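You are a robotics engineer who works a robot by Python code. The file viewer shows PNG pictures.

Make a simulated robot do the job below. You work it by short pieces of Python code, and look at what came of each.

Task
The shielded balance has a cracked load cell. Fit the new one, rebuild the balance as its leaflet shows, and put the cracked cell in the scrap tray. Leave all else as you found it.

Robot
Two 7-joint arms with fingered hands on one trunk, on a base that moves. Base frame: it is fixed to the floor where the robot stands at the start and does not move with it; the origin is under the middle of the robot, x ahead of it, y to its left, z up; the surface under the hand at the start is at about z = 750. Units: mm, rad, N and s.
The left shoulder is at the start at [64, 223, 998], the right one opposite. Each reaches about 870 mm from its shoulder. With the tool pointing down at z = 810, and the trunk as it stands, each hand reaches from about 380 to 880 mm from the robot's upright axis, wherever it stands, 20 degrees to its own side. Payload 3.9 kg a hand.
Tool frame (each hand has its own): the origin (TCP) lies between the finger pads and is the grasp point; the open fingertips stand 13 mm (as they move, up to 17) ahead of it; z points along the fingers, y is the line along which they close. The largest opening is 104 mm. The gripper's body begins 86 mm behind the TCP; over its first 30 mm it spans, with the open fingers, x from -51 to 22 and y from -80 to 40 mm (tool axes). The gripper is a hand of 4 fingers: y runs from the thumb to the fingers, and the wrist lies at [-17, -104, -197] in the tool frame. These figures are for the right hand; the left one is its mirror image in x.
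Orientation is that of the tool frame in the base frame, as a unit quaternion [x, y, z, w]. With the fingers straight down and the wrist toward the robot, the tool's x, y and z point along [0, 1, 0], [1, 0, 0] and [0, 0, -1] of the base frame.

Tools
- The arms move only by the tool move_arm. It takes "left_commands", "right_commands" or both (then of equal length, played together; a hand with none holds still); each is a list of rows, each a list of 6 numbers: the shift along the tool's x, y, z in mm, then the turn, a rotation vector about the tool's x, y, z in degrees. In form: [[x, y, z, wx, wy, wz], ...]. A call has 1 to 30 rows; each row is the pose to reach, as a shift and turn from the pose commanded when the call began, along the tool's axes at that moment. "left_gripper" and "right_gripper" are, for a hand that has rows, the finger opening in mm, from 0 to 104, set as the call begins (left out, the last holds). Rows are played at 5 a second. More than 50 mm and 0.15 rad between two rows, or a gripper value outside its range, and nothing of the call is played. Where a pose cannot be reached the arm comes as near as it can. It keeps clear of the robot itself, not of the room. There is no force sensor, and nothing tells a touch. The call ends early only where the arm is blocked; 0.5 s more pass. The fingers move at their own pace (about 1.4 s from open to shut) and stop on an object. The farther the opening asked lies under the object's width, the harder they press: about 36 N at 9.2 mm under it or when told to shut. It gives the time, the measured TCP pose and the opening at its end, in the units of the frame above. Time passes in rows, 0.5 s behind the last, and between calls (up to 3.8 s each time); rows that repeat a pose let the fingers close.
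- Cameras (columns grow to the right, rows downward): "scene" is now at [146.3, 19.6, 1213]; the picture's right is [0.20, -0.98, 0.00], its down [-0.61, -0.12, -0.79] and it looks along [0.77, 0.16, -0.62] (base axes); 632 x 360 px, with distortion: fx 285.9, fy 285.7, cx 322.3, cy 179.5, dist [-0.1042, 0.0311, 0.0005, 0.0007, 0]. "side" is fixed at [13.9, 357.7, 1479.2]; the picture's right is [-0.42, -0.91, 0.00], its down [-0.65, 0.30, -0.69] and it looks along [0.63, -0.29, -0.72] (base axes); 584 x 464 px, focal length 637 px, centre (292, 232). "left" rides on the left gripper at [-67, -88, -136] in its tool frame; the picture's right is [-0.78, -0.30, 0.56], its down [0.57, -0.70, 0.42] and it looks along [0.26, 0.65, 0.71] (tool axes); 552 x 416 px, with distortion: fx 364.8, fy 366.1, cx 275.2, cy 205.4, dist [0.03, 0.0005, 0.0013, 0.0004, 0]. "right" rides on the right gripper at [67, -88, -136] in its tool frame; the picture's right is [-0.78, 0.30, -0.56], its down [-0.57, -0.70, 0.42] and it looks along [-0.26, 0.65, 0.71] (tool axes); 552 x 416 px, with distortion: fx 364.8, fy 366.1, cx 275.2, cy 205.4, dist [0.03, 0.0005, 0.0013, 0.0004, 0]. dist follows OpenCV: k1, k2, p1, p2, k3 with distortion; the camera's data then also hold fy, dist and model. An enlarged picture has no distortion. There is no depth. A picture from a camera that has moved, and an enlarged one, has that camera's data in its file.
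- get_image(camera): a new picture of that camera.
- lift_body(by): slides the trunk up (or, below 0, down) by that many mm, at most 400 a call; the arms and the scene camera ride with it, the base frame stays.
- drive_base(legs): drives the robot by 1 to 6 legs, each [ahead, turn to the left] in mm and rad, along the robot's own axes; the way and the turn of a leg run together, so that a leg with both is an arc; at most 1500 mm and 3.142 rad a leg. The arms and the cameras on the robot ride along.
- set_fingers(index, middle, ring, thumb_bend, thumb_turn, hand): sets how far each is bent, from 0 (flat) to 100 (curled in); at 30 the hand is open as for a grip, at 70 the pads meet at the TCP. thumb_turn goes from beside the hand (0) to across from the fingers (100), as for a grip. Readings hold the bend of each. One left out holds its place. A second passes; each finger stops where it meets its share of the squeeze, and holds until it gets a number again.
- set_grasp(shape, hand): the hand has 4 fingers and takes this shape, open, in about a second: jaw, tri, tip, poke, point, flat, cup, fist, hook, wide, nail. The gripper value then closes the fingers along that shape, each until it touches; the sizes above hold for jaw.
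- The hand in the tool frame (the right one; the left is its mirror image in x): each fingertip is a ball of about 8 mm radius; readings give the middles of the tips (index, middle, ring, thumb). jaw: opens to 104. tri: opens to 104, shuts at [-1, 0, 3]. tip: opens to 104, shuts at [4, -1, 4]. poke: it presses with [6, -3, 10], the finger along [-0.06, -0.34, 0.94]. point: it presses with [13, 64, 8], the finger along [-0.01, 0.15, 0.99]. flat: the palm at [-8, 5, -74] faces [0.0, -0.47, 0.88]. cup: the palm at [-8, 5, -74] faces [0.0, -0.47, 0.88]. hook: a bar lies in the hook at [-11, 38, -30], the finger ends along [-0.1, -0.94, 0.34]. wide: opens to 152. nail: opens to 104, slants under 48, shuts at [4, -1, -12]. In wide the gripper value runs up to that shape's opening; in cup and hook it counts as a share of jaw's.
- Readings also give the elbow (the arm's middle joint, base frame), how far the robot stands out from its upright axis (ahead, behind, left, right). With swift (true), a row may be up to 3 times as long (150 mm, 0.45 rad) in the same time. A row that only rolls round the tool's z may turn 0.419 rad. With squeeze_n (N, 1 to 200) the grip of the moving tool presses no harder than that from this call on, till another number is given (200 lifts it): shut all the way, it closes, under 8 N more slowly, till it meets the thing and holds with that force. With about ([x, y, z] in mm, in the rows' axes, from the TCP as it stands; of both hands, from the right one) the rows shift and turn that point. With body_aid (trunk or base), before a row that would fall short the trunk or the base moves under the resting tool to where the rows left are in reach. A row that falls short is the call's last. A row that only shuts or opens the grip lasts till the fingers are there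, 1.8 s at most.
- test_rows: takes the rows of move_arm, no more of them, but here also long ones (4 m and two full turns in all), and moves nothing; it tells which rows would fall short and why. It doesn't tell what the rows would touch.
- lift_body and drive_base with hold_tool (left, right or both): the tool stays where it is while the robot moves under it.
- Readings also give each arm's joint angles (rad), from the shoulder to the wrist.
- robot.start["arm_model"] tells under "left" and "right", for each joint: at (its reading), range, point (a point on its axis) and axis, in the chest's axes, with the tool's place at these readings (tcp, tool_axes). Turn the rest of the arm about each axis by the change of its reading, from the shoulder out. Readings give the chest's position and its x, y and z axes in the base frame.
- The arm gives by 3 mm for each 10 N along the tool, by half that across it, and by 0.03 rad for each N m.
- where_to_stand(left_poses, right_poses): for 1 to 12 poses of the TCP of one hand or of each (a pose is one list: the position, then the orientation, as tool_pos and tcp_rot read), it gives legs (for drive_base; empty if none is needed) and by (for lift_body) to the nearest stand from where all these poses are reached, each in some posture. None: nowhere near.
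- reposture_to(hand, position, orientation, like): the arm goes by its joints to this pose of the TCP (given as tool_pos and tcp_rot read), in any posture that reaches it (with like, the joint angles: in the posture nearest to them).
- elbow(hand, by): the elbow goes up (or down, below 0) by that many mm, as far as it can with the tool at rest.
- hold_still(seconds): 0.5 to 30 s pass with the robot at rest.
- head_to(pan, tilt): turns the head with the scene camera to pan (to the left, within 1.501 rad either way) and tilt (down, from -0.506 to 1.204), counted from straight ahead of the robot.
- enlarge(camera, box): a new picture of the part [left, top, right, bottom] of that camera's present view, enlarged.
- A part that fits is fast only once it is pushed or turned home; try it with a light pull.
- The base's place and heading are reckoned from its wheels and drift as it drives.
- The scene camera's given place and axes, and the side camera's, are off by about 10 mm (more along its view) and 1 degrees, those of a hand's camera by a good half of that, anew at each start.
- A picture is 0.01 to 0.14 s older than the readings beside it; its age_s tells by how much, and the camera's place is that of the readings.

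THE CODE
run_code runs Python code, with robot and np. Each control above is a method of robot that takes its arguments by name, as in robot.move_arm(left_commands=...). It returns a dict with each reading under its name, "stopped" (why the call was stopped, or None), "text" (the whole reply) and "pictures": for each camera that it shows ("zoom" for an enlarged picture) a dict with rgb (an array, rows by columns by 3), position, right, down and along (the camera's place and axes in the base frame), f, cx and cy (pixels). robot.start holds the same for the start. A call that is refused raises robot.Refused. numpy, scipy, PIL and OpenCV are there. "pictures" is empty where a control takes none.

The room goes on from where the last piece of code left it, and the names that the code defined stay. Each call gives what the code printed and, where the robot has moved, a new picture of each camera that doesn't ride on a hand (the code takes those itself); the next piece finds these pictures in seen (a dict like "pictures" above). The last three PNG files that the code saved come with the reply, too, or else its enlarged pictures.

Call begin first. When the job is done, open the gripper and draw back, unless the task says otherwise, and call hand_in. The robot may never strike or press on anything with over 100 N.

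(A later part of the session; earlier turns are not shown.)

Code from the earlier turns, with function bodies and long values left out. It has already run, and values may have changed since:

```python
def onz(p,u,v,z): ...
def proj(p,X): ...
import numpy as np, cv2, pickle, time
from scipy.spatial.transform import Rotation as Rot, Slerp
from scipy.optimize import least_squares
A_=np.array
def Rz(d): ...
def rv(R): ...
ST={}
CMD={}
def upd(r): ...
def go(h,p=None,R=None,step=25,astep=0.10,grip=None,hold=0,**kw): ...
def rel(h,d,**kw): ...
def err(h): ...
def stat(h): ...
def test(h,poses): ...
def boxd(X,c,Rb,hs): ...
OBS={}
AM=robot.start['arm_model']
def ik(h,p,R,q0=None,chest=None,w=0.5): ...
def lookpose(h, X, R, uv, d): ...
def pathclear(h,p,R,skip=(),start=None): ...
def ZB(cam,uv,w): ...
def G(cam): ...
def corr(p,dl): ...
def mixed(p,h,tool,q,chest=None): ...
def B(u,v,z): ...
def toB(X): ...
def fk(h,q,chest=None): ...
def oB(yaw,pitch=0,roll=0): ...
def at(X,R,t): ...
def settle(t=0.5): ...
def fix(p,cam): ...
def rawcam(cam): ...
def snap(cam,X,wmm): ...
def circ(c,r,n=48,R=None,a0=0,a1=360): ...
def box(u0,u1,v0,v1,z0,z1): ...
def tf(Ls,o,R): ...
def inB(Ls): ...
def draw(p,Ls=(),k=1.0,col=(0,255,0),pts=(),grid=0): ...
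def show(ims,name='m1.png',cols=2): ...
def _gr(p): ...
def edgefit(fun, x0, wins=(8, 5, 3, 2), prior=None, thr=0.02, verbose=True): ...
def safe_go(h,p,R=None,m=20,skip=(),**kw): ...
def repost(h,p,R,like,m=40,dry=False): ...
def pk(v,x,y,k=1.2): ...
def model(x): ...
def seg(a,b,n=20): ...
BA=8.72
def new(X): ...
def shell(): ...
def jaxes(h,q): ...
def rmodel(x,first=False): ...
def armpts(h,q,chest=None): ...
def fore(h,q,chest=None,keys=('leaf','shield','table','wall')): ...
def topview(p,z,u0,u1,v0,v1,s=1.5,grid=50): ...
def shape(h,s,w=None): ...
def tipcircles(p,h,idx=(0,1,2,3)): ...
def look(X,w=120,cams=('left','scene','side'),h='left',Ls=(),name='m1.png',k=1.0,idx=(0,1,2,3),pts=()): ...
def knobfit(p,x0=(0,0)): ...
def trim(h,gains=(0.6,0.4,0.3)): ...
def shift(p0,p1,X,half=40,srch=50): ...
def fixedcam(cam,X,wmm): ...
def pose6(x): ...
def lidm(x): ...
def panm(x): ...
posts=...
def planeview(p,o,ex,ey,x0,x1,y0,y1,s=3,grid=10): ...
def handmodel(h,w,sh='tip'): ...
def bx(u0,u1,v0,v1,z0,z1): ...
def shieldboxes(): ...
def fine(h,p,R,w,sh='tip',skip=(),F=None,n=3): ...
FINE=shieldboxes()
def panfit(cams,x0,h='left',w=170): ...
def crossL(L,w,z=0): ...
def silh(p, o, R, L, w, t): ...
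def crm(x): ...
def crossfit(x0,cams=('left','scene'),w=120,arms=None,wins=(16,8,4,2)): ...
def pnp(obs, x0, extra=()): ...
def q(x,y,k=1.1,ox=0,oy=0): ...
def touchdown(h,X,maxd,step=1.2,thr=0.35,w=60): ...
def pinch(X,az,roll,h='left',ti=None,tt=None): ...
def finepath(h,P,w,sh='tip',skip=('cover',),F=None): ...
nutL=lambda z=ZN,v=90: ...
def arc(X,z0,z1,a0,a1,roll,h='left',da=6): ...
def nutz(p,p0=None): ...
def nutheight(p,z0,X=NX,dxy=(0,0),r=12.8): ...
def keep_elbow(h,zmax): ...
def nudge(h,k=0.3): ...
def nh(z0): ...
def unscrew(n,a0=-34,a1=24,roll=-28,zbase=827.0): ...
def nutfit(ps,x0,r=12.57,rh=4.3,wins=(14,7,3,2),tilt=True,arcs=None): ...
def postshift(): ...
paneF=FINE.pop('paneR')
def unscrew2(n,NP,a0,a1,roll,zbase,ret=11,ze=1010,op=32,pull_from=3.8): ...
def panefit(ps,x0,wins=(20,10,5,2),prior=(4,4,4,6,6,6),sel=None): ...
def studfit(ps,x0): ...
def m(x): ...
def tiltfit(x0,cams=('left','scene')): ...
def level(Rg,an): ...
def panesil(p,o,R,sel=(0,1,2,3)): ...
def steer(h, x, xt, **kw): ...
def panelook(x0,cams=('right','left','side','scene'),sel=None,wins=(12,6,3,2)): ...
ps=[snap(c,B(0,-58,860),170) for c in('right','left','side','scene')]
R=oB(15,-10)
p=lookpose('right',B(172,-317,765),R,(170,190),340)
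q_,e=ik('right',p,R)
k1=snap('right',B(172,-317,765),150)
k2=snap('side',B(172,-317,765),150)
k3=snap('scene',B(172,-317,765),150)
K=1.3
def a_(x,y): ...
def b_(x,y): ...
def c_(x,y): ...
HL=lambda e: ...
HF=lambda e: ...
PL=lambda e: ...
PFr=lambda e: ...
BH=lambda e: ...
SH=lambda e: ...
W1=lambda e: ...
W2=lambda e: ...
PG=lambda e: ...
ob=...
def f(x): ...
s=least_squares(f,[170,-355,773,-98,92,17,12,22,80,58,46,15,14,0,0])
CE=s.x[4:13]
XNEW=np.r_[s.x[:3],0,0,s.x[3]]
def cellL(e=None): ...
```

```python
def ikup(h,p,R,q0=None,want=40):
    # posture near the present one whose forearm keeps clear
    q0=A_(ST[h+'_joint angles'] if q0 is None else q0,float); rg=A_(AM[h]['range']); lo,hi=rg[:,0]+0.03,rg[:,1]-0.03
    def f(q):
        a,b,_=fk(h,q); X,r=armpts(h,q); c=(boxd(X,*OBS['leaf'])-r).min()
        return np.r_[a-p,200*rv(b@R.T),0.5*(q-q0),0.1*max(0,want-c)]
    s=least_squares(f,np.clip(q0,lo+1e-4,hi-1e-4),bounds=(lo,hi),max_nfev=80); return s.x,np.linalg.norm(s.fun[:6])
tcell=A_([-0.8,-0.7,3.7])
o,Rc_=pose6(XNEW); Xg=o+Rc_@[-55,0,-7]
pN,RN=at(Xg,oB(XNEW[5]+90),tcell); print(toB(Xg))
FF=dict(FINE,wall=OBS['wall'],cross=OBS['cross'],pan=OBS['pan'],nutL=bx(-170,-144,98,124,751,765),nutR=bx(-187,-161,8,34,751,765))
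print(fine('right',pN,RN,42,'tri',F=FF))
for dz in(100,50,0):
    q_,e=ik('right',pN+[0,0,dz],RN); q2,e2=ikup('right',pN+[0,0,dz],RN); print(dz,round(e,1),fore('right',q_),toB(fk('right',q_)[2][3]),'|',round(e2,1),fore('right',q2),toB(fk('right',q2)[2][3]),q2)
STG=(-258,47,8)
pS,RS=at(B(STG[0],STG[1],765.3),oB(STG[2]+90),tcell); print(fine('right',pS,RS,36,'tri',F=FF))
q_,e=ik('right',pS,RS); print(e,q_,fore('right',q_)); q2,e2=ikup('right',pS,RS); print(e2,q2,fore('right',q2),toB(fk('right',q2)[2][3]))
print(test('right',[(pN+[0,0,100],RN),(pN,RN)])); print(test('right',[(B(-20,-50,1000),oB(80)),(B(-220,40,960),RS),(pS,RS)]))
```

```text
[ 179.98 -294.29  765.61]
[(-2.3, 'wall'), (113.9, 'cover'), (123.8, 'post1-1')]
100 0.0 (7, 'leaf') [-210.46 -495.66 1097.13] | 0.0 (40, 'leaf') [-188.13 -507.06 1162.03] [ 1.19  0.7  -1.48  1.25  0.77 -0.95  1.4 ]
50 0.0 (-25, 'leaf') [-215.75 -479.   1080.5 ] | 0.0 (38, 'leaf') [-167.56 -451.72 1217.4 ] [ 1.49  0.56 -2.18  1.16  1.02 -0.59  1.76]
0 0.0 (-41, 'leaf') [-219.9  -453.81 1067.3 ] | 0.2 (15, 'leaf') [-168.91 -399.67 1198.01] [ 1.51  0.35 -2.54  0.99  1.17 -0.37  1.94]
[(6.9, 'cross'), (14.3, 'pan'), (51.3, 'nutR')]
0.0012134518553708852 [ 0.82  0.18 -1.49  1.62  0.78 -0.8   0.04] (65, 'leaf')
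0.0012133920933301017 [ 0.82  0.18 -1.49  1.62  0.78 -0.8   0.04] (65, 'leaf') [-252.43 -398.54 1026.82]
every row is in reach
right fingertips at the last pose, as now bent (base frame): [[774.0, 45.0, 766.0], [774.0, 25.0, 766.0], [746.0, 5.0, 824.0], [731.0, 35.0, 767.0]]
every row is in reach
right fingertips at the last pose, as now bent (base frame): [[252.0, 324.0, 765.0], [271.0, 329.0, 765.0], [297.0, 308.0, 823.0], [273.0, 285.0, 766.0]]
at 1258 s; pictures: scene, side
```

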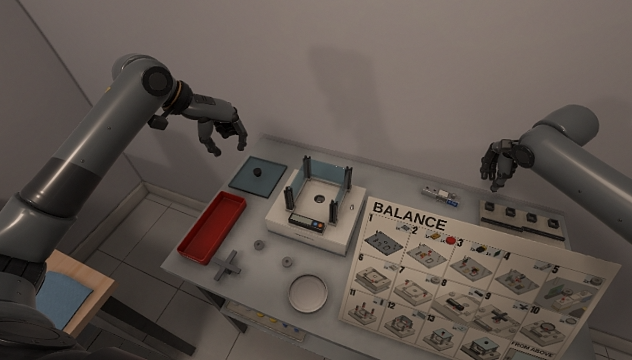

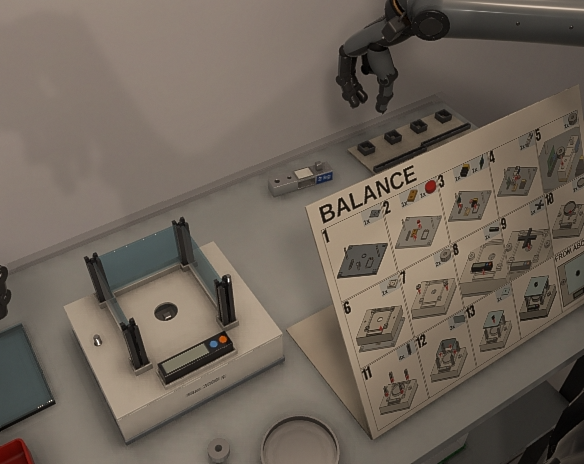

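```python
def best(h,p,R,ch,starts,want=60):
    rg=A_(AM[h]['range']); lo,hi=rg[:,0]+0.12,rg[:,1]-0.12; lo[3]=0.45; out=[]
    for q0 in starts:
        def f(q):
            a,b,_=fk(h,q,ch); X,r=armpts(h,q,ch); c=(boxd(X,*OBS['leaf'])-r).min()
            return np.r_[a-p,200*rv(b@R.T),0.3*(q-q0),0.03*max(0,want-c)]
        s=least_squares(f,np.clip(q0,lo+1e-4,hi-1e-4),bounds=(lo,hi),max_nfev=40); out.append((round(np.linalg.norm(s.fun[:6]),1),fore(h,s.x,ch,('leaf',))[0],s.x))
    return out
tfl=A_([-11,75,-2.])
def covpose(h,u,v,z,pitch=-40,lean=0):
    s=1 if h=='left' else -1
    return at(B(u-10,v+s*116,z),Rot.from_rotvec(np.radians(lean)*(Rz(BA)@[0,1,0])).as_matrix()@oB(90*s,pitch),tfl*[-s,1,1])
C0=A_(ST['chest axes']).T
for hd in(0,12):
  for cz in(1220,1280):
    ch=(A_([0,0,float(cz)]),Rz(hd)@C0); print('heading+',hd,'chest',cz)
    for pit in(0,-12):
        pp,RR=at(Xg,oB(XNEW[5]+90,pit),tcell); print('  cell pitch',pit,[(e,c,q_) for e,c,q_ in best('right',pp,RR,ch,[A_([1.3,0.5,-2.0,1.1,1,-0.6,1.6])])])
    for nm_,a in(('c0',(0,0,795)),('c2',(55,-245,784))):
        print('  ',nm_,'R',best('right',*covpose('right',*a),ch,[A_([1.1,0.4,-1.2,1.3,1.1,-1.5,2.6])]),'L',best('left',*covpose('left',*a),ch,[A_([0.8,0.4,-0.7,1.3,0.8,-1.6,2.2])]))
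```

```text
heading+ 0 chest 1220
  cell pitch 0 [(np.float64(0.0), 13, array([ 1.48,  0.39, -2.45,  1.  ,  1.12, -0.42,  1.9 ]))]
  cell pitch -12 [(np.float64(0.1), 23, array([ 1.39,  0.24, -2.3 ,  0.58,  1.97, -0.59,  0.98]))]
   c0 R [(np.float64(0.1), 14, array([ 1.17,  0.33, -1.31,  1.32,  1.23, -1.36,  2.88]))] L [(np.float64(0.0), 161, array([ 0.57,  0.66, -0.55,  1.53,  0.9 , -1.67,  2.04]))]
   c2 R [(np.float64(0.2), 40, array([ 1.18,  0.92, -1.5 ,  1.55,  1.48, -1.13,  2.56]))] L [(np.float64(0.1), 40, array([ 1.37,  0.39, -1.61,  1.16,  1.6 , -1.14,  2.49]))]
heading+ 0 chest 1280
  cell pitch 0 [(np.float64(0.1), -1, array([ 1.26,  0.22, -2.45,  0.64,  1.29, -0.38,  1.71]))]
  cell pitch -12 [(np.float64(16.6), 13, array([ 1.18,  0.21, -2.01,  0.45,  1.55, -0.56,  1.05]))]
   c0 R [(np.float64(0.0), 25, array([ 1.3 ,  0.26, -1.64,  1.17,  1.46, -1.08,  2.88]))] L [(np.float64(0.0), 161, array([ 0.55,  0.62, -0.62,  1.4 ,  0.86, -1.53,  2.  ]))]
   c2 R [(np.float64(0.1), 42, array([ 1.03,  0.81, -1.42,  1.41,  1.36, -1.11,  2.51]))] L [(np.float64(0.1), 39, array([ 1.19,  0.27, -1.48,  0.96,  1.41, -1.15,  2.41]))]
heading+ 12 chest 1220
  cell pitch 0 [(np.float64(0.0), 38, array([ 1.48,  0.75, -2.45,  1.28,  0.77, -0.46,  2.2 ]))]
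  cell pitch -12 [(np.float64(0.0), 57, array([ 1.42,  0.73, -2.25,  1.13,  1.45, -0.5 ,  1.46]))]
   c0 R [(np.float64(0.1), -4, array([ 0.79,  0.49, -0.92,  1.56,  0.93, -1.59,  2.88]))] L [(np.float64(0.0), 160, array([ 0.81,  0.42, -0.73,  1.27,  0.88, -1.63,  1.97]))]
   c2 R [(np.float64(0.1), 32, array([ 0.75,  1.19, -1.07,  1.76,  1.32, -1.24,  2.59]))] L [(np.float64(0.0), 34, array([ 1.51, -0.15, -1.8 ,  0.54,  1.95, -1.15,  2.16]))]
heading+ 12 chest 1280
  cell pitch 0 [(np.float64(0.1), 35, array([ 1.28,  0.65, -2.38,  1.05,  0.75, -0.43,  2.18]))]
  cell pitch -12 [(np.float64(0.0), 54, array([ 1.27,  0.57, -2.26,  0.85,  1.57, -0.45,  1.35]))]
   c0 R [(np.float64(0.1), 13, array([ 0.81,  0.49, -1.07,  1.43,  0.96, -1.41,  2.88]))] L [(np.float64(0.0), 160, array([ 0.8 ,  0.36, -0.78,  1.11,  0.85, -1.49,  1.91]))]
   c2 R [(np.float64(0.0), 36, array([ 0.65,  1.06, -1.04,  1.62,  1.2 , -1.2 ,  2.55]))] L [(np.float64(12.4), 31, array([ 1.31, -0.2 , -1.58,  0.45,  1.57, -1.1 ,  2.16]))]
at 1258 s; pictures: none, as the robot has not moved
```

```python
import inspect
import types
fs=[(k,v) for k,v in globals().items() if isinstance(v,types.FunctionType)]
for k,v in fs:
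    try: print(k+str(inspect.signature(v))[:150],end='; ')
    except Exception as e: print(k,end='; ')
print()
for k,b in OBS.items(): print(k,np.round(toB(b[0]),0),np.round(b[2],0))
print(list(FINE.keys())); print(list(FF.keys()))
print({k:v for k,v in ST.items() if k not in('pictures','text')})
```

```text
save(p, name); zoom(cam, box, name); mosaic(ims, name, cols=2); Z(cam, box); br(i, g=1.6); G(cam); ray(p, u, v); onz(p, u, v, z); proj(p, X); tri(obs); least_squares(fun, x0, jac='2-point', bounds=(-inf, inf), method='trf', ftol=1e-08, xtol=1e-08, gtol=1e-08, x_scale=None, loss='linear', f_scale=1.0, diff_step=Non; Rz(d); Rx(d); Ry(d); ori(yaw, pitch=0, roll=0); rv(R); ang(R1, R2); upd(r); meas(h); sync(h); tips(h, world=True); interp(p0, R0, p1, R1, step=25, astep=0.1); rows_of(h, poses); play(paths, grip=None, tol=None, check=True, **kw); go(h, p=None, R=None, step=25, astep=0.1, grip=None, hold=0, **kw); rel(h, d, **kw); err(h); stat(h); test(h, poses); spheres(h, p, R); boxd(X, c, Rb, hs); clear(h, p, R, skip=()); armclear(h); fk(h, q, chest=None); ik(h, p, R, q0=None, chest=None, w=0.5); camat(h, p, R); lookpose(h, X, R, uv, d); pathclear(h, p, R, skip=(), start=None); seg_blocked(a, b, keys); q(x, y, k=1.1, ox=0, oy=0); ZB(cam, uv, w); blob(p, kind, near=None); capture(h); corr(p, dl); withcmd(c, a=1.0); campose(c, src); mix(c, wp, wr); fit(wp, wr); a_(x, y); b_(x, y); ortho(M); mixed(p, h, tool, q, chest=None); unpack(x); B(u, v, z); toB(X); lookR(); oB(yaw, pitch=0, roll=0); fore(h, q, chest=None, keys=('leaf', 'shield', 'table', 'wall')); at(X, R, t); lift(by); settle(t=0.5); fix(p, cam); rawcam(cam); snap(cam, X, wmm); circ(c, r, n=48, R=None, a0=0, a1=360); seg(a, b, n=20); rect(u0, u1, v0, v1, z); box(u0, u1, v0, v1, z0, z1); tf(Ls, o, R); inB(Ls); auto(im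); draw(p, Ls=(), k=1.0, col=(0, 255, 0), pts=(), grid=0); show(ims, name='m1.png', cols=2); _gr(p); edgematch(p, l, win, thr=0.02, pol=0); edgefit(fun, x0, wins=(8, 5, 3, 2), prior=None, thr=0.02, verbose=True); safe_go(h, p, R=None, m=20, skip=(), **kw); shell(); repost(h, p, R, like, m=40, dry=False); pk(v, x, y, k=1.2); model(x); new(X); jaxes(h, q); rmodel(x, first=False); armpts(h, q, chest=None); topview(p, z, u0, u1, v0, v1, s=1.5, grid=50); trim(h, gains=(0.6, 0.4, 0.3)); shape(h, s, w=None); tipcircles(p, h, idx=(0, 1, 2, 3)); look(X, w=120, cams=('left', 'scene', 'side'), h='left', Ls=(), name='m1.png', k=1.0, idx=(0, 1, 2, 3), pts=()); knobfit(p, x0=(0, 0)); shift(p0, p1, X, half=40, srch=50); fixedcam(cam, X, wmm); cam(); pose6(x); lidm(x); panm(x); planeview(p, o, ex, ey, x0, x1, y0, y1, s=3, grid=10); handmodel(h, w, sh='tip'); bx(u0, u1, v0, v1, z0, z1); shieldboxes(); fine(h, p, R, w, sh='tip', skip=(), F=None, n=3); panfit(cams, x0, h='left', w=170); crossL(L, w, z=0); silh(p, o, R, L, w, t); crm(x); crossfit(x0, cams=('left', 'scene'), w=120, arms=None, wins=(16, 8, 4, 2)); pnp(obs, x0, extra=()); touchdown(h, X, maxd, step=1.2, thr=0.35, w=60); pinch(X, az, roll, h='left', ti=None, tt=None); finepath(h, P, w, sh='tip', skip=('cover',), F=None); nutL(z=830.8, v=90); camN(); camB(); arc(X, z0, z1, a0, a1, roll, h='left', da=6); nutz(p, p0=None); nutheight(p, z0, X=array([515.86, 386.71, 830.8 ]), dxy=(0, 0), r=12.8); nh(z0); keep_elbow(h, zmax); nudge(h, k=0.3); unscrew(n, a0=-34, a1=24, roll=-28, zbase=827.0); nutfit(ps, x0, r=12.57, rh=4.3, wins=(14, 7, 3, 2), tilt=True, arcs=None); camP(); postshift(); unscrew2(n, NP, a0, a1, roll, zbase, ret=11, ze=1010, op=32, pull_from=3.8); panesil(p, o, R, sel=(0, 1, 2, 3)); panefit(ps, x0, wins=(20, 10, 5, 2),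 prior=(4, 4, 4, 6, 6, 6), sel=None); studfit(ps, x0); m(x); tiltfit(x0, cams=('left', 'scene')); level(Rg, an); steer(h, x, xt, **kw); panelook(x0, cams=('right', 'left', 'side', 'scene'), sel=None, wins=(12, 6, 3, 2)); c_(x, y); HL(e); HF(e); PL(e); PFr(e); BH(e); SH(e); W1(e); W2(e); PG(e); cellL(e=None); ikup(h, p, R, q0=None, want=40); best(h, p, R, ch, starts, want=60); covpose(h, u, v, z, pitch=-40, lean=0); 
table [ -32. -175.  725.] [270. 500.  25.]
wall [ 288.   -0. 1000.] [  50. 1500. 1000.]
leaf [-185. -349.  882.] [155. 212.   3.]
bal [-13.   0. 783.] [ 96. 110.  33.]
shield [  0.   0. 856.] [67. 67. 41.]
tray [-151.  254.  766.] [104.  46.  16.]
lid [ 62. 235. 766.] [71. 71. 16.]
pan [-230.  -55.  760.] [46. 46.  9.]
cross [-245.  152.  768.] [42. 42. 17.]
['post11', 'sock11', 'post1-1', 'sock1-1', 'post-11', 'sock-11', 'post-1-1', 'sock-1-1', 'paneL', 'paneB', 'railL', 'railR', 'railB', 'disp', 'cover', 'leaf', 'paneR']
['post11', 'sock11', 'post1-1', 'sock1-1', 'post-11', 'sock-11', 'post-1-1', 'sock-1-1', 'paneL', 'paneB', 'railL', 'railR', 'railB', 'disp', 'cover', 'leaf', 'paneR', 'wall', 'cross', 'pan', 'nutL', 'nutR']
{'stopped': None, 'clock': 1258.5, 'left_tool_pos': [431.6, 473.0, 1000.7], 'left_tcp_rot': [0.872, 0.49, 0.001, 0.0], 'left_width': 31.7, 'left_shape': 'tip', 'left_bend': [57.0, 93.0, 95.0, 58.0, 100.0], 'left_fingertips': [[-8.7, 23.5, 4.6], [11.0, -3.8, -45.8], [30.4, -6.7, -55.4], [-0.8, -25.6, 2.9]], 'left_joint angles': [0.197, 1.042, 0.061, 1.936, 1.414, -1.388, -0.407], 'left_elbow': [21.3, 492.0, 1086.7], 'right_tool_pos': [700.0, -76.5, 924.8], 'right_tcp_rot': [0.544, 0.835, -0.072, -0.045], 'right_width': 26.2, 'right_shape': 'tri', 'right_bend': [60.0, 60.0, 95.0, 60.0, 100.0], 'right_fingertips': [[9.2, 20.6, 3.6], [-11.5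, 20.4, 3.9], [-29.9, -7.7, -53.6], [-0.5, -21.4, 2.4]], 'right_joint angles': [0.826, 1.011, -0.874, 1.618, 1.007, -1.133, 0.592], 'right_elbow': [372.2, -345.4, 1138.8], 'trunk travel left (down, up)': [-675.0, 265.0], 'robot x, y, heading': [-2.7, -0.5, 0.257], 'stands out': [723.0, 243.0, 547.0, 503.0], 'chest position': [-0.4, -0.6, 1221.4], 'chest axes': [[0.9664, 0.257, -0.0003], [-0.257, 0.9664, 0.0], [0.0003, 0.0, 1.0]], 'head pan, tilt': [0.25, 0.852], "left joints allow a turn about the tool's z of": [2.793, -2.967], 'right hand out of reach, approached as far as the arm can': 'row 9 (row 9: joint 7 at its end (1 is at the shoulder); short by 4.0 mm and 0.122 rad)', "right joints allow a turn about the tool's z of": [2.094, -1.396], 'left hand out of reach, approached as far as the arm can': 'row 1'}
at 1258 s; pictures: none, as the robot has not moved
```

```python
ps=rawcam('scene'); pd=rawcam('side'); pr=rawcam('right'); pl=rawcam('left')
show([draw(ps,k=1.5),draw(pd,k=1.3),draw(pr),draw(pl)],'m1.png')
print(toB(pN),toB(pS),tcell,XNEW,STG)
print(np.round(RN,3)); print(np.round(RS,3))
print(toB(A_([XNEW[0],XNEW[1],XNEW[2]])))
print(CE)
```

```text
[ 180.78 -293.6   769.31] [-258.89   47.58  769.  ] [-0.8 -0.7  3.7] [ 172.03 -348.72  772.61    0.      0.    -98.31] (-258, 47, 8)
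[[-0.01  1.    0.  ]
 [ 1.    0.01  0.  ]
 [ 0.    0.   -1.  ]]
[[-0.96 -0.29  0.  ]
 [-0.29  0.96  0.  ]
 [ 0.    0.   -1.  ]]
[-451.35 -584.8   772.61]
[86.07 23.14 12.64 20.98 74.7  52.66 42.43 10.46 14.48]
at 1258 s; pictures: m1.png
```

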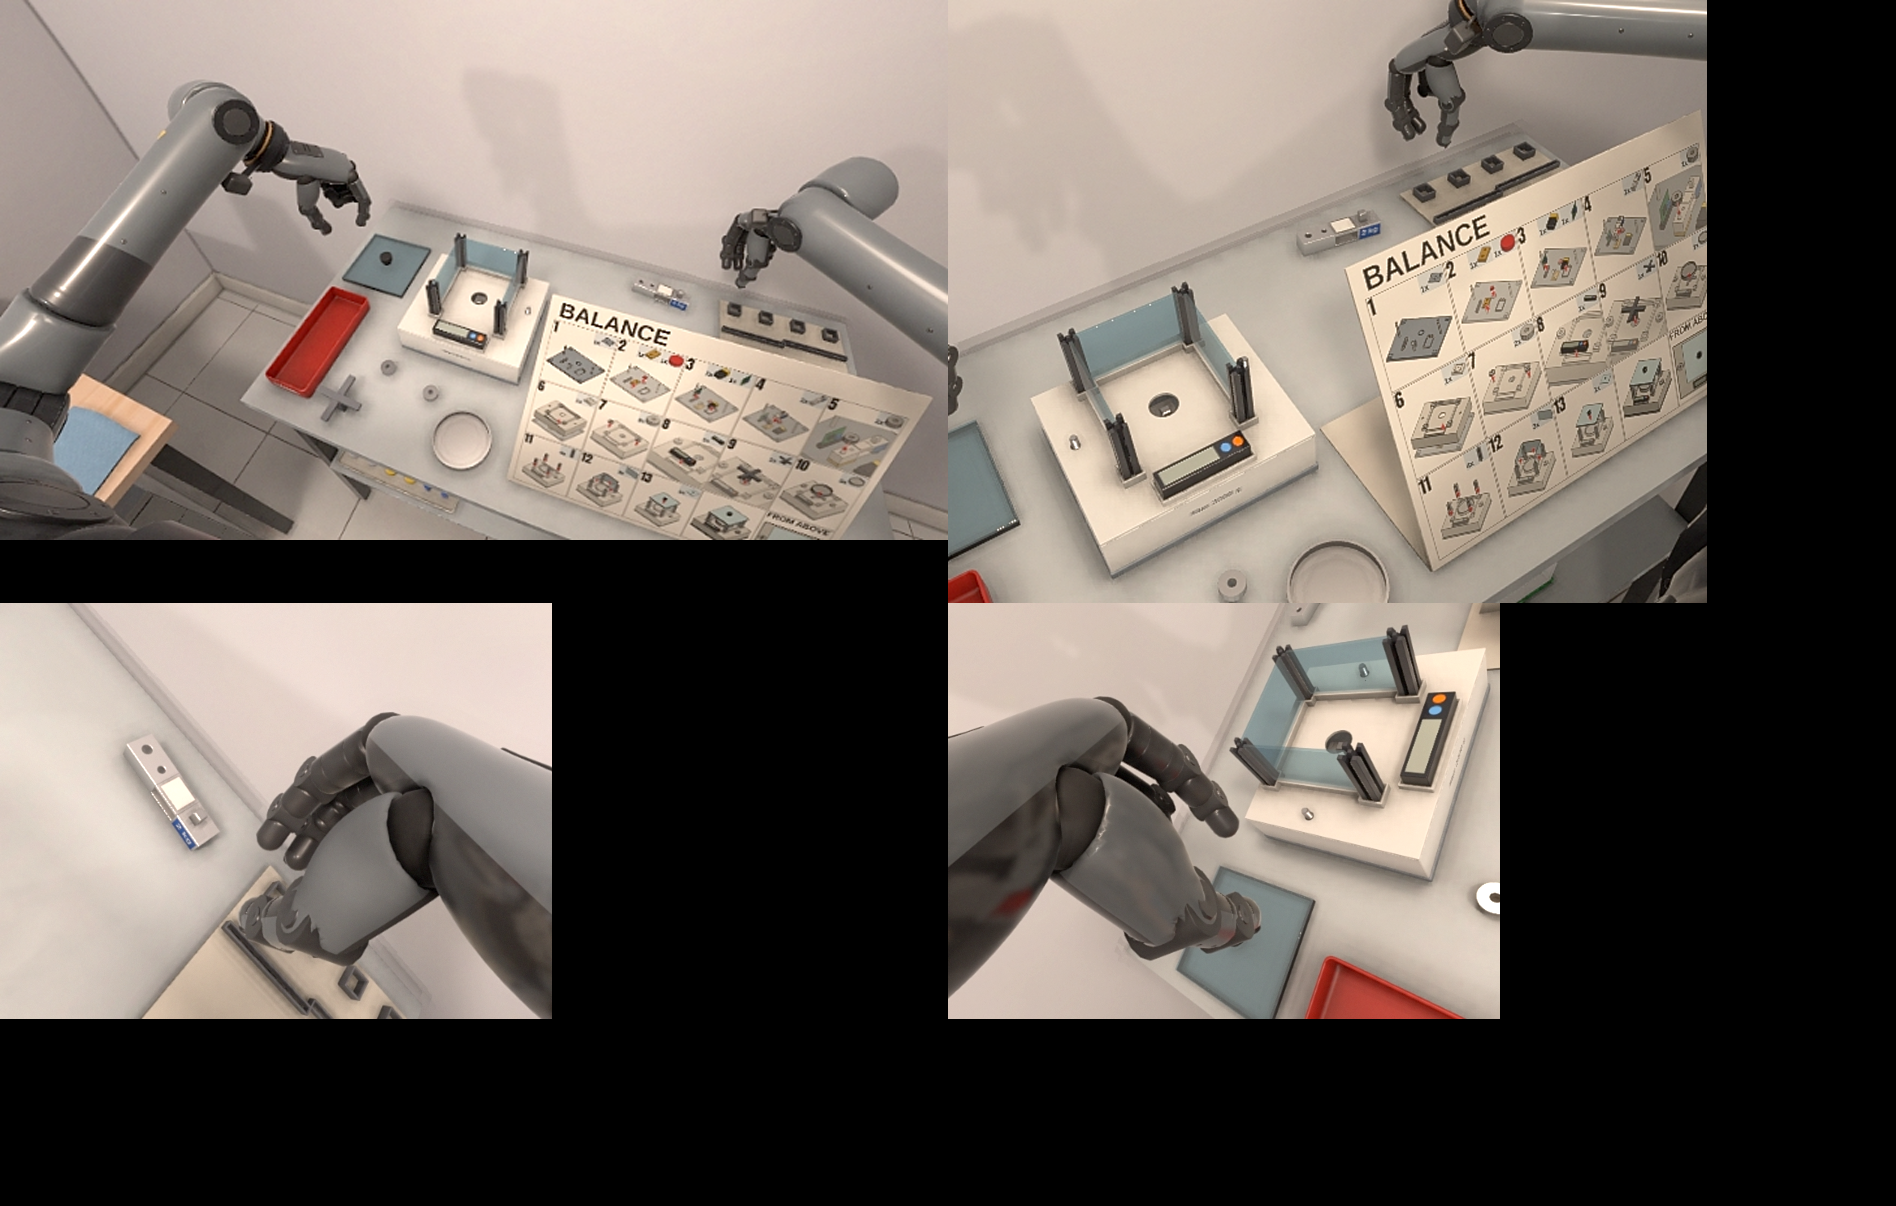

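```python
a=fix(ZB('scene',(165,205),110),'scene'); b=fix(ZB('scene',(600,280),110),'scene')
show([draw(a,k=1.5),draw(b,k=1.5)],'m1.png')
print(a['rgb'].shape,b['rgb'].shape)
```

```text
(357, 632, 3) (357, 632, 3)
at 1258 s; pictures: m1.png
```

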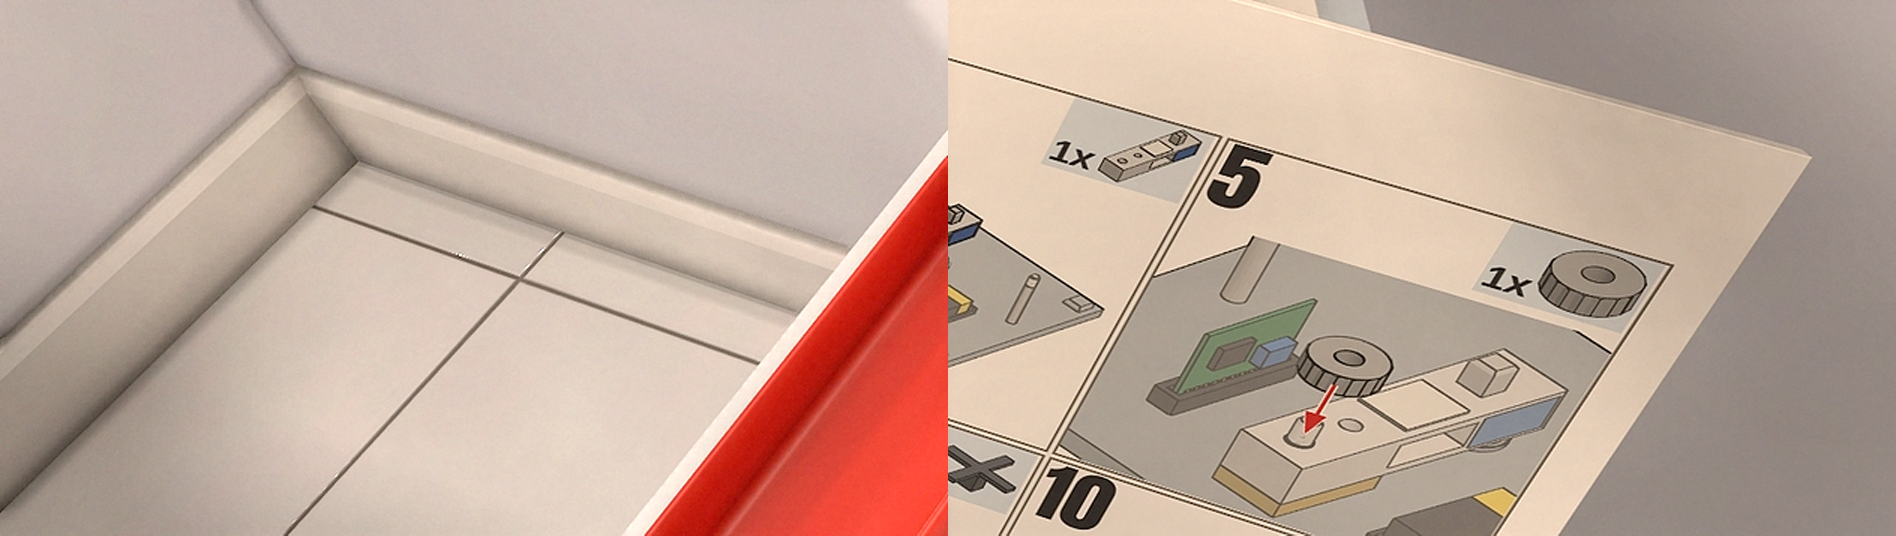

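```python
for uv in [(357,162),(563,232),(795,313)]:
    print(np.round(toB(onz(a,uv[0]/1.5,uv[1]/1.5,0))))
# wall corner line & skirting top
c0=onz(a,357/1.5,162/1.5,0)
for z in (60,70,80,90,100,110,120):
    print(z,[np.round(toB(onz(a,uv[0]/1.5,uv[1]/1.5,z)))[:2] for uv in [(297,66),(845,245),(305,92)]])
```

```text
[ 239. 1322.    0.]
[ 240. 1112.    0.]
[239. 888.   0.]
60 [array([ 273., 1381.]), array([276., 847.]), array([ 254., 1353.])]
70 [array([ 268., 1369.]), array([271., 839.]), array([ 249., 1342.])]
80 [array([ 263., 1358.]), array([266., 832.]), array([ 244., 1330.])]
90 [array([ 258., 1346.]), array([261., 824.]), array([ 238., 1319.])]
100 [array([ 253., 1335.]), array([255., 817.]), array([ 233., 1308.])]
110 [array([ 247., 1323.]), array([250., 809.]), array([ 228., 1297.])]
120 [array([ 242., 1312.]), array([245., 802.]), array([ 223., 1285.])]
at 1258 s; pictures: none, as the robot has not moved
```

```python
OBS['wall']=bx(253,353,-1500,1500,0,2000); FF['wall']=OBS['wall']
def cellX(x,a,dz=0): 
    return B(x[0]+a*np.cos(np.radians(x[5])),x[1]+a*np.sin(np.radians(x[5])),x[2]+dz)
Xg=cellX(XNEW,-55,-7)
C=A_(ST['chest axes']).T; c0=A_(ST['chest position'])
q0=A_(ST['right_joint angles'])
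def swivel(h,p,R,q0,chest=None,n=14,dz=15):
    out=[]; q,e=ik(h,p,R,q0,chest); rg=A_(AM[h]['range']); lo,hi=rg[:,0]+0.03,rg[:,1]-0.03
    for k in range(n):
        P=fk(h,q,chest)[2]; out.append((round(P[3][2]),fore(h,q,chest,keys=('leaf',))[0],round(e,1),np.round(q,2)))
        zt=P[3][2]+dz
        def f(x):
            a,b,PP=fk(h,x,chest); return np.r_[a-p,200*rv(b@R.T),0.2*(PP[3][2]-zt),0.5*(x-q)]
        s=least_squares(f,np.clip(q,lo+1e-4,hi-1e-4),bounds=(lo,hi),max_nfev=40); 
        if np.abs(s.x-q).max()<0.004: break
        q=s.x; e=np.linalg.norm(s.fun[:6])
    return out
for dzc in (0,40,-40):
  for pit in (0,-6,-12,-18):
    R=oB(XNEW[5]+90,pit); p=at(Xg,R,tcell); ch=(c0+[0,0,dzc],C)
    o=swivel('right',p,R,q0,ch)
    print(dzc,pit,'wall',fine('right',p,R,40,'tri',F={'wall':OBS['wall'],'table':OBS['table']}),[(a,b) for a,b,e,_ in o if e<1.5][::2],o[-1])
print(AM['right']['range'])
```

```text
Traceback (most recent call last):
  File "code109", line 21, in <module>
    o=swivel('right',p,R,q0,ch)
  File "code109", line 8, in swivel
    out=[]; q,e=ik(h,p,R,q0,chest); rg=A_(AM[h]['range']); lo,hi=rg[:,0]+0.03,rg[:,1]-0.03
                ~~^^^^^^^^^^^^^^^^
ValueError: setting an array element with a sequence. The requested array has an inhomogeneous shape after 2 dimensions. The detected shape was (2, 3) + inhomogeneous part.
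at 1258 s; pictures: none, as the robot has not moved
```

```python
import linecache
for dzc in (0,40,-40):
  for pit in (0,-6,-12,-18):
    p,R=at(Xg,oB(XNEW[5]+90,pit),tcell); ch=(c0+[0,0,dzc],C)
    o=swivel('right',p,R,q0,ch)
    print(dzc,pit,fine('right',p,R,40,'tri',F={'wall':OBS['wall'],'table':OBS['table']}),[(a,b) for a,b,e,_ in o if e<1.5][::2],o[-1])
print(AM['right']['range'])
```

```text
0 0 [(5.8, 'table'), (13.1, 'wall')] [(1067, -41), (1097, -34), (1127, -18), (1157, -2), (1187, 10), (1199, 15)] (1199, 15, np.float64(0.8), array([ 1.51,  0.35, -2.54,  1.  ,  1.16, -0.38,  1.95]))
0 -6 [(2.7, 'table'), (9.6, 'wall')] [(1082, -33), (1112, -14), (1142, 2), (1172, 17), (1191, 23)] (1191, 23, np.float64(1.2), array([ 1.5 ,  0.28, -2.54,  0.87,  1.7 , -0.38,  1.46]))
0 -12 [(-0.4, 'table'), (6.7, 'wall')] [(1101, -10), (1131, 9), (1157, 23)] (1164, 25, np.float64(2.4), array([ 1.42,  0.22, -2.41,  0.61,  2.06, -0.55,  0.99]))
0 -18 [(-3.3, 'table'), (4.4, 'wall')] [] (1131, 15, np.float64(10.4), array([ 1.27,  0.22, -1.9 ,  0.4 ,  1.75, -0.77,  0.8 ]))
40 0 [(5.8, 'table'), (13.1, 'wall')] [(1101, -37), (1131, -20), (1161, -5), (1190, 7)] (1192, 8, np.float64(1.0), array([ 1.37,  0.27, -2.54,  0.8 ,  1.24, -0.35,  1.87]))
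40 -6 [(2.7, 'table'), (9.6, 'wall')] [(1122, -13), (1152, 3)] (1176, 13, np.float64(2.4), array([ 1.34,  0.17, -2.54,  0.61,  1.85, -0.4 ,  1.28]))
40 -12 [(-0.4, 'table'), (6.7, 'wall')] [] (1150, 12, np.float64(10.0), array([ 1.22,  0.18, -2.07,  0.41,  1.71, -0.6 ,  0.96]))
40 -18 [(-3.3, 'table'), (4.4, 'wall')] [] (1149, 18, np.float64(22.5), array([ 1.2 ,  0.2 , -1.87,  0.38,  1.64, -0.69,  0.85]))
-40 0 [(5.8, 'table'), (13.1, 'wall')] [(1038, -48), (1068, -49), (1097, -30), (1127, -14), (1157, 1), (1187, 12)] (1199, 16, np.float64(0.2), array([ 1.63,  0.41, -2.54,  1.14,  1.17, -0.39,  1.96]))
-40 -6 [(2.7, 'table'), (9.6, 'wall')] [(1051, -42), (1081, -30), (1111, -11), (1141, 5), (1171, 19), (1193, 25)] (1194, 25, np.float64(0.9), array([ 1.63,  0.35, -2.54,  1.03,  1.67, -0.39,  1.51]))
-40 -12 [(-0.4, 'table'), (6.7, 'wall')] [(1066, -32), (1096, -11), (1125, 8), (1155, 25), (1174, 33)] (1175, 33, np.float64(1.5), array([ 1.59,  0.26, -2.53,  0.81,  2.19, -0.5 ,  1.02]))
-40 -18 [(-3.3, 'table'), (4.4, 'wall')] [(1096, -3), (1122, 14)] (1134, 22, np.float64(3.2), array([ 1.44,  0.26, -2.21,  0.53,  2.1 , -0.75,  0.79]))
[[-1.15192, 2.96706], [-0.40143, 2.56563], [-2.56563, 2.56563], [0.03491, 2.51327], [-2.86234, 2.86234], [-2.00713, 2.00713], [-3.00197, 3.00197]]
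at 1258 s; pictures: none, as the robot has not moved
```

```python
ql=A_([1.0,0.2,-0.3,0.8,0.5,-1.0,0.8])
tcl=tcell*[-1,1,1]
FW={'wall':OBS['wall'],'table':OBS['table']}
for cz in (1150,1080,1020,960):
  for pit,rol in ((0,0),(6,0),(6,10),(6,-10),(10,0),(10,12),(10,-12)):
    p,R=at(Xg,oB(XNEW[5]+90,pit,rol),tcl); ch=(A_([c0[0],c0[1],cz]),C)
    q_,e=ik('left',p,R,ql,ch)
    P=fk('left',q_,ch)[2]
    print(cz,pit,rol,round(e,1),np.round(q_,2),[fore('left',q_,ch,(k,)) for k in('leaf','shield')],np.round(toB(P[3])),np.round(toB(P[5])),fine('left',p,R,40,'tri',F=FW))
print(AM['left']['range'])
```

```text
1150 0 0 24.8 [ 1.44 -0.21 -2.1   0.36  1.55 -0.52  0.99] [(-46, 'leaf'), (125, 'shield')] [-253. -106. 1075.] [  50. -248.  964.] [(5.8, 'table'), (10.2, 'wall')]
1150 6 0 13.5 [ 1.44 -0.24 -2.29  0.36  1.54 -0.44  1.16] [(-44, 'leaf'), (118, 'shield')] [-256. -107. 1070.] [  44. -252.  953.] [(3.4, 'table'), (14.2, 'wall')]
1150 6 10 22.0 [ 1.46 -0.29 -2.43  0.36  1.53 -0.54  1.22] [(-47, 'leaf'), (131, 'shield')] [-262. -119. 1070.] [  31. -278.  953.] [(3.4, 'table'), (15.3, 'wall')]
1150 6 -10 8.2 [ 1.4  -0.18 -2.07  0.36  1.54 -0.36  1.03] [(-41, 'leaf'), (103, 'shield')] [-251.  -94. 1067.] [  55. -223.  948.] [(3.6, 'table'), (13.1, 'wall')]
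1150 10 0 6.6 [ 1.44 -0.25 -2.44  0.36  1.53 -0.39  1.3 ] [(-42, 'leaf'), (111, 'shield')] [-258. -108. 1065.] [  40. -254.  945.] [(1.2, 'table'), (17.2, 'wall')]
1150 10 12 17.8 [ 1.45 -0.31 -2.53  0.36  1.46 -0.54  1.34] [(-47, 'leaf'), (129, 'shield')] [-265. -120. 1064.] [  23. -285.  944.] [(1.2, 'table'), (18.5, 'wall')]
1150 10 -12 0.8 [ 1.37 -0.17 -2.09  0.35  1.45 -0.28  1.13] [(-44, 'leaf'), (91, 'shield')] [-253.  -90. 1059.] [  53. -218.  937.] [(1.5, 'table'), (15.6, 'wall')]
1080 0 0 10.3 [ 1.55 -0.18 -1.89  0.36  1.55 -0.68  0.84] [(-46, 'leaf'), (119, 'shield')] [-245. -110. 1038.] [  67. -257.  964.] [(5.8, 'table'), (10.2, 'wall')]
1080 6 0 0.1 [ 1.38 -0.22 -1.22  0.32  0.76 -0.73  0.84] [(-42, 'leaf'), (113, 'shield')] [-253. -112. 1012.] [  59. -260.  954.] [(3.4, 'table'), (14.2, 'wall')]
1080 6 10 6.4 [ 1.57 -0.26 -2.18  0.36  1.54 -0.69  1.02] [(-47, 'leaf'), (130, 'shield')] [-254. -125. 1032.] [  47. -290.  953.] [(3.4, 'table'), (15.3, 'wall')]
1080 6 -10 0.0 [ 1.24 -0.09 -0.99  0.57  0.63 -0.74  0.82] [(-49, 'leaf'), (75, 'shield')] [-244.  -66.  988.] [  65. -226.  948.] [(3.6, 'table'), (13.1, 'wall')]
1080 10 0 0.0 [ 1.28 -0.08 -1.23  0.6   0.54 -0.77  1.02] [(-48, 'leaf'), (83, 'shield')] [-243.  -68.  992.] [  47. -259.  945.] [(1.2, 'table'), (17.2, 'wall')]
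1080 10 12 1.2 [ 1.56 -0.28 -2.26  0.36  1.47 -0.68  1.13] [(-48, 'leaf'), (130, 'shield')] [-257. -127. 1027.] [  40. -299.  944.] [(1.2, 'table'), (18.5, 'wall')]
1080 10 -12 0.0 [ 1.11 -0.08 -0.84  0.69  0.41 -0.72  0.82] [(-44, 'leaf'), (62, 'shield')] [-253.  -53.  961.] [  54. -218.  937.] [(1.5, 'table'), (15.6, 'wall')]
1020 0 0 2.9 [ 1.63 -0.16 -1.73  0.36  1.54 -0.81  0.76] [(-48, 'leaf'), (111, 'shield')] [-241. -112. 1006.] [  76. -262.  965.] [(5.8, 'table'), (10.2, 'wall')]
1020 6 0 0.0 [ 1.34 -0.09 -0.98  0.62  0.55 -0.95  0.82] [(-48, 'leaf'), (78, 'shield')] [-238.  -75.  954.] [  59. -261.  954.] [(3.4, 'table'), (14.2, 'wall')]
1020 6 10 0.1 [ 1.51 -0.23 -1.33  0.33  0.82 -0.91  0.83] [(-48, 'leaf'), (121, 'shield')] [-252. -125.  981.] [  54. -295.  954.] [(3.4, 'table'), (15.3, 'wall')]
1020 6 -10 0.0 [ 1.21 -0.1  -0.68  0.71  0.43 -0.93  0.71] [(-42, 'leaf'), (61, 'shield')] [-244.  -64.  927.] [  65. -226.  948.] [(3.6, 'table'), (13.1, 'wall')]
1020 10 0 0.0 [ 1.24 -0.07 -0.91  0.73  0.36 -0.95  0.87] [(-48, 'leaf'), (69, 'shield')] [-242.  -62.  931.] [  47. -259.  945.] [(1.2, 'table'), (17.2, 'wall')]
1020 10 12 0.0 [ 1.41 -0.14 -1.24  0.55  0.53 -0.98  0.95] [(-43, 'leaf'), (99, 'shield')] [-242.  -95.  963.] [  41. -300.  944.] [(1.2, 'table'), (18.5, 'wall')]
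1020 10 -12 0.0 [ 1.12 -0.08 -0.66  0.82  0.34 -0.89  0.74] [(-30, 'leaf'), (53, 'shield')] [-251.  -51.  904.] [  54. -218.  937.] [(1.5, 'table'), (15.6, 'wall')]
960 0 0 0.2 [ 1.66 -0.13 -1.34  0.36  1.24 -0.96  0.68] [(-46, 'leaf'), (99, 'shield')] [-239. -112.  965.] [  79. -263.  966.] [(5.8, 'table'), (10.2, 'wall')]
960 6 0 0.0 [ 1.38 -0.07 -0.85  0.7   0.52 -1.08  0.77] [(-42, 'leaf'), (66, 'shield')] [-232.  -71.  911.] [  59. -261.  954.] [(3.4, 'table'), (14.2, 'wall')]
960 6 10 0.0 [ 1.5  -0.18 -0.95  0.48  0.52 -1.08  0.75] [(-48, 'leaf'), (101, 'shield')] [-242. -110.  933.] [  54. -295.  954.] [(3.4, 'table'), (15.3, 'wall')]
960 6 -10 0.0 [ 1.28 -0.04 -0.7   0.81  0.51 -1.05  0.73] [(-23, 'leaf'), (46, 'shield')] [-233.  -52.  889.] [  65. -226.  948.] [(3.6, 'table'), (13.1, 'wall')]
960 10 0 0.0 [ 1.31 -0.03 -0.87  0.82  0.42 -1.07  0.83] [(-30, 'leaf'), (59, 'shield')] [-232.  -55.  893.] [  47. -259.  945.] [(1.2, 'table'), (17.2, 'wall')]
960 10 12 0.0 [ 1.41 -0.16 -0.9   0.6   0.31 -1.11  0.8 ] [(-46, 'leaf'), (93, 'shield')] [-241.  -97.  911.] [  41. -300.  944.] [(1.2, 'table'), (18.5, 'wall')]
960 10 -12 0.0 [ 1.18 -0.05 -0.61  0.91  0.37 -1.02  0.72] [(-17, 'leaf'), (48, 'shield')] [-242.  -47.  863.] [  54. -218.  937.] [(1.5, 'table'), (15.6, 'wall')]
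[[-1.15192, 2.96706], [-0.40143, 2.56563], [-2.56563, 2.56563], [0.03491, 2.51327], [-2.86234, 2.86234], [-2.00713, 2.00713], [-3.00197, 3.00197]]
at 1258 s; pictures: none, as the robot has not moved
```

```python
upd(robot.head_to(pan=0.0,tilt=1.2)); settle()
p1=rawcam('scene')
upd(robot.head_to(pan=-0.7,tilt=1.2)); settle()
p2=rawcam('scene')
upd(robot.head_to(pan=0.7,tilt=1.2)); settle()
p3=rawcam('scene')
upd(robot.head_to(pan=0.25,tilt=0.85)); settle()
show([draw(p1,k=1.5),draw(p2,k=1.5),draw(p3,k=1.5)],'m1.png')
print(toB(A_([-2.7,-0.5,0])),np.degrees(0.257)-BA)
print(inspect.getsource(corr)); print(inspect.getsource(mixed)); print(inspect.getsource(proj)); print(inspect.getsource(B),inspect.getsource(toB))
```

```text
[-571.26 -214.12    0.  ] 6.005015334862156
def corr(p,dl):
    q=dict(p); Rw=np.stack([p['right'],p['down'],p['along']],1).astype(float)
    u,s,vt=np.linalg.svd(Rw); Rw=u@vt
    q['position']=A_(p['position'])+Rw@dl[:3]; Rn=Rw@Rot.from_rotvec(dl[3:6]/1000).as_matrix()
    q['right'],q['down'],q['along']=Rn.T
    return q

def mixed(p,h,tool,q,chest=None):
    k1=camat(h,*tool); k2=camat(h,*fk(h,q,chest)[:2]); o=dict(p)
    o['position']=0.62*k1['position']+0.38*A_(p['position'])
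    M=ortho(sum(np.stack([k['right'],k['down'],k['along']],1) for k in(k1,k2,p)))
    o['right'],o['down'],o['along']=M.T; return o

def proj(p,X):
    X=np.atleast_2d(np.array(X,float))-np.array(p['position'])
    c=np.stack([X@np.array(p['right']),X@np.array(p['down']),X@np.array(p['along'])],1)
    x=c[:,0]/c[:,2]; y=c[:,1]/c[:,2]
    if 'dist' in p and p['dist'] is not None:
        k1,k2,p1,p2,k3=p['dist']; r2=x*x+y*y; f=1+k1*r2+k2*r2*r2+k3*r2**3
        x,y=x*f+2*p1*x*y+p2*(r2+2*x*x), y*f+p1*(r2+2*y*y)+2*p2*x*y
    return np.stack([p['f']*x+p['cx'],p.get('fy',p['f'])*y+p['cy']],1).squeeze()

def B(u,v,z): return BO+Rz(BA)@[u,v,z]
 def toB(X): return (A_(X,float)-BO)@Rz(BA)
at 1266 s; pictures: scene, side, m1.png
```

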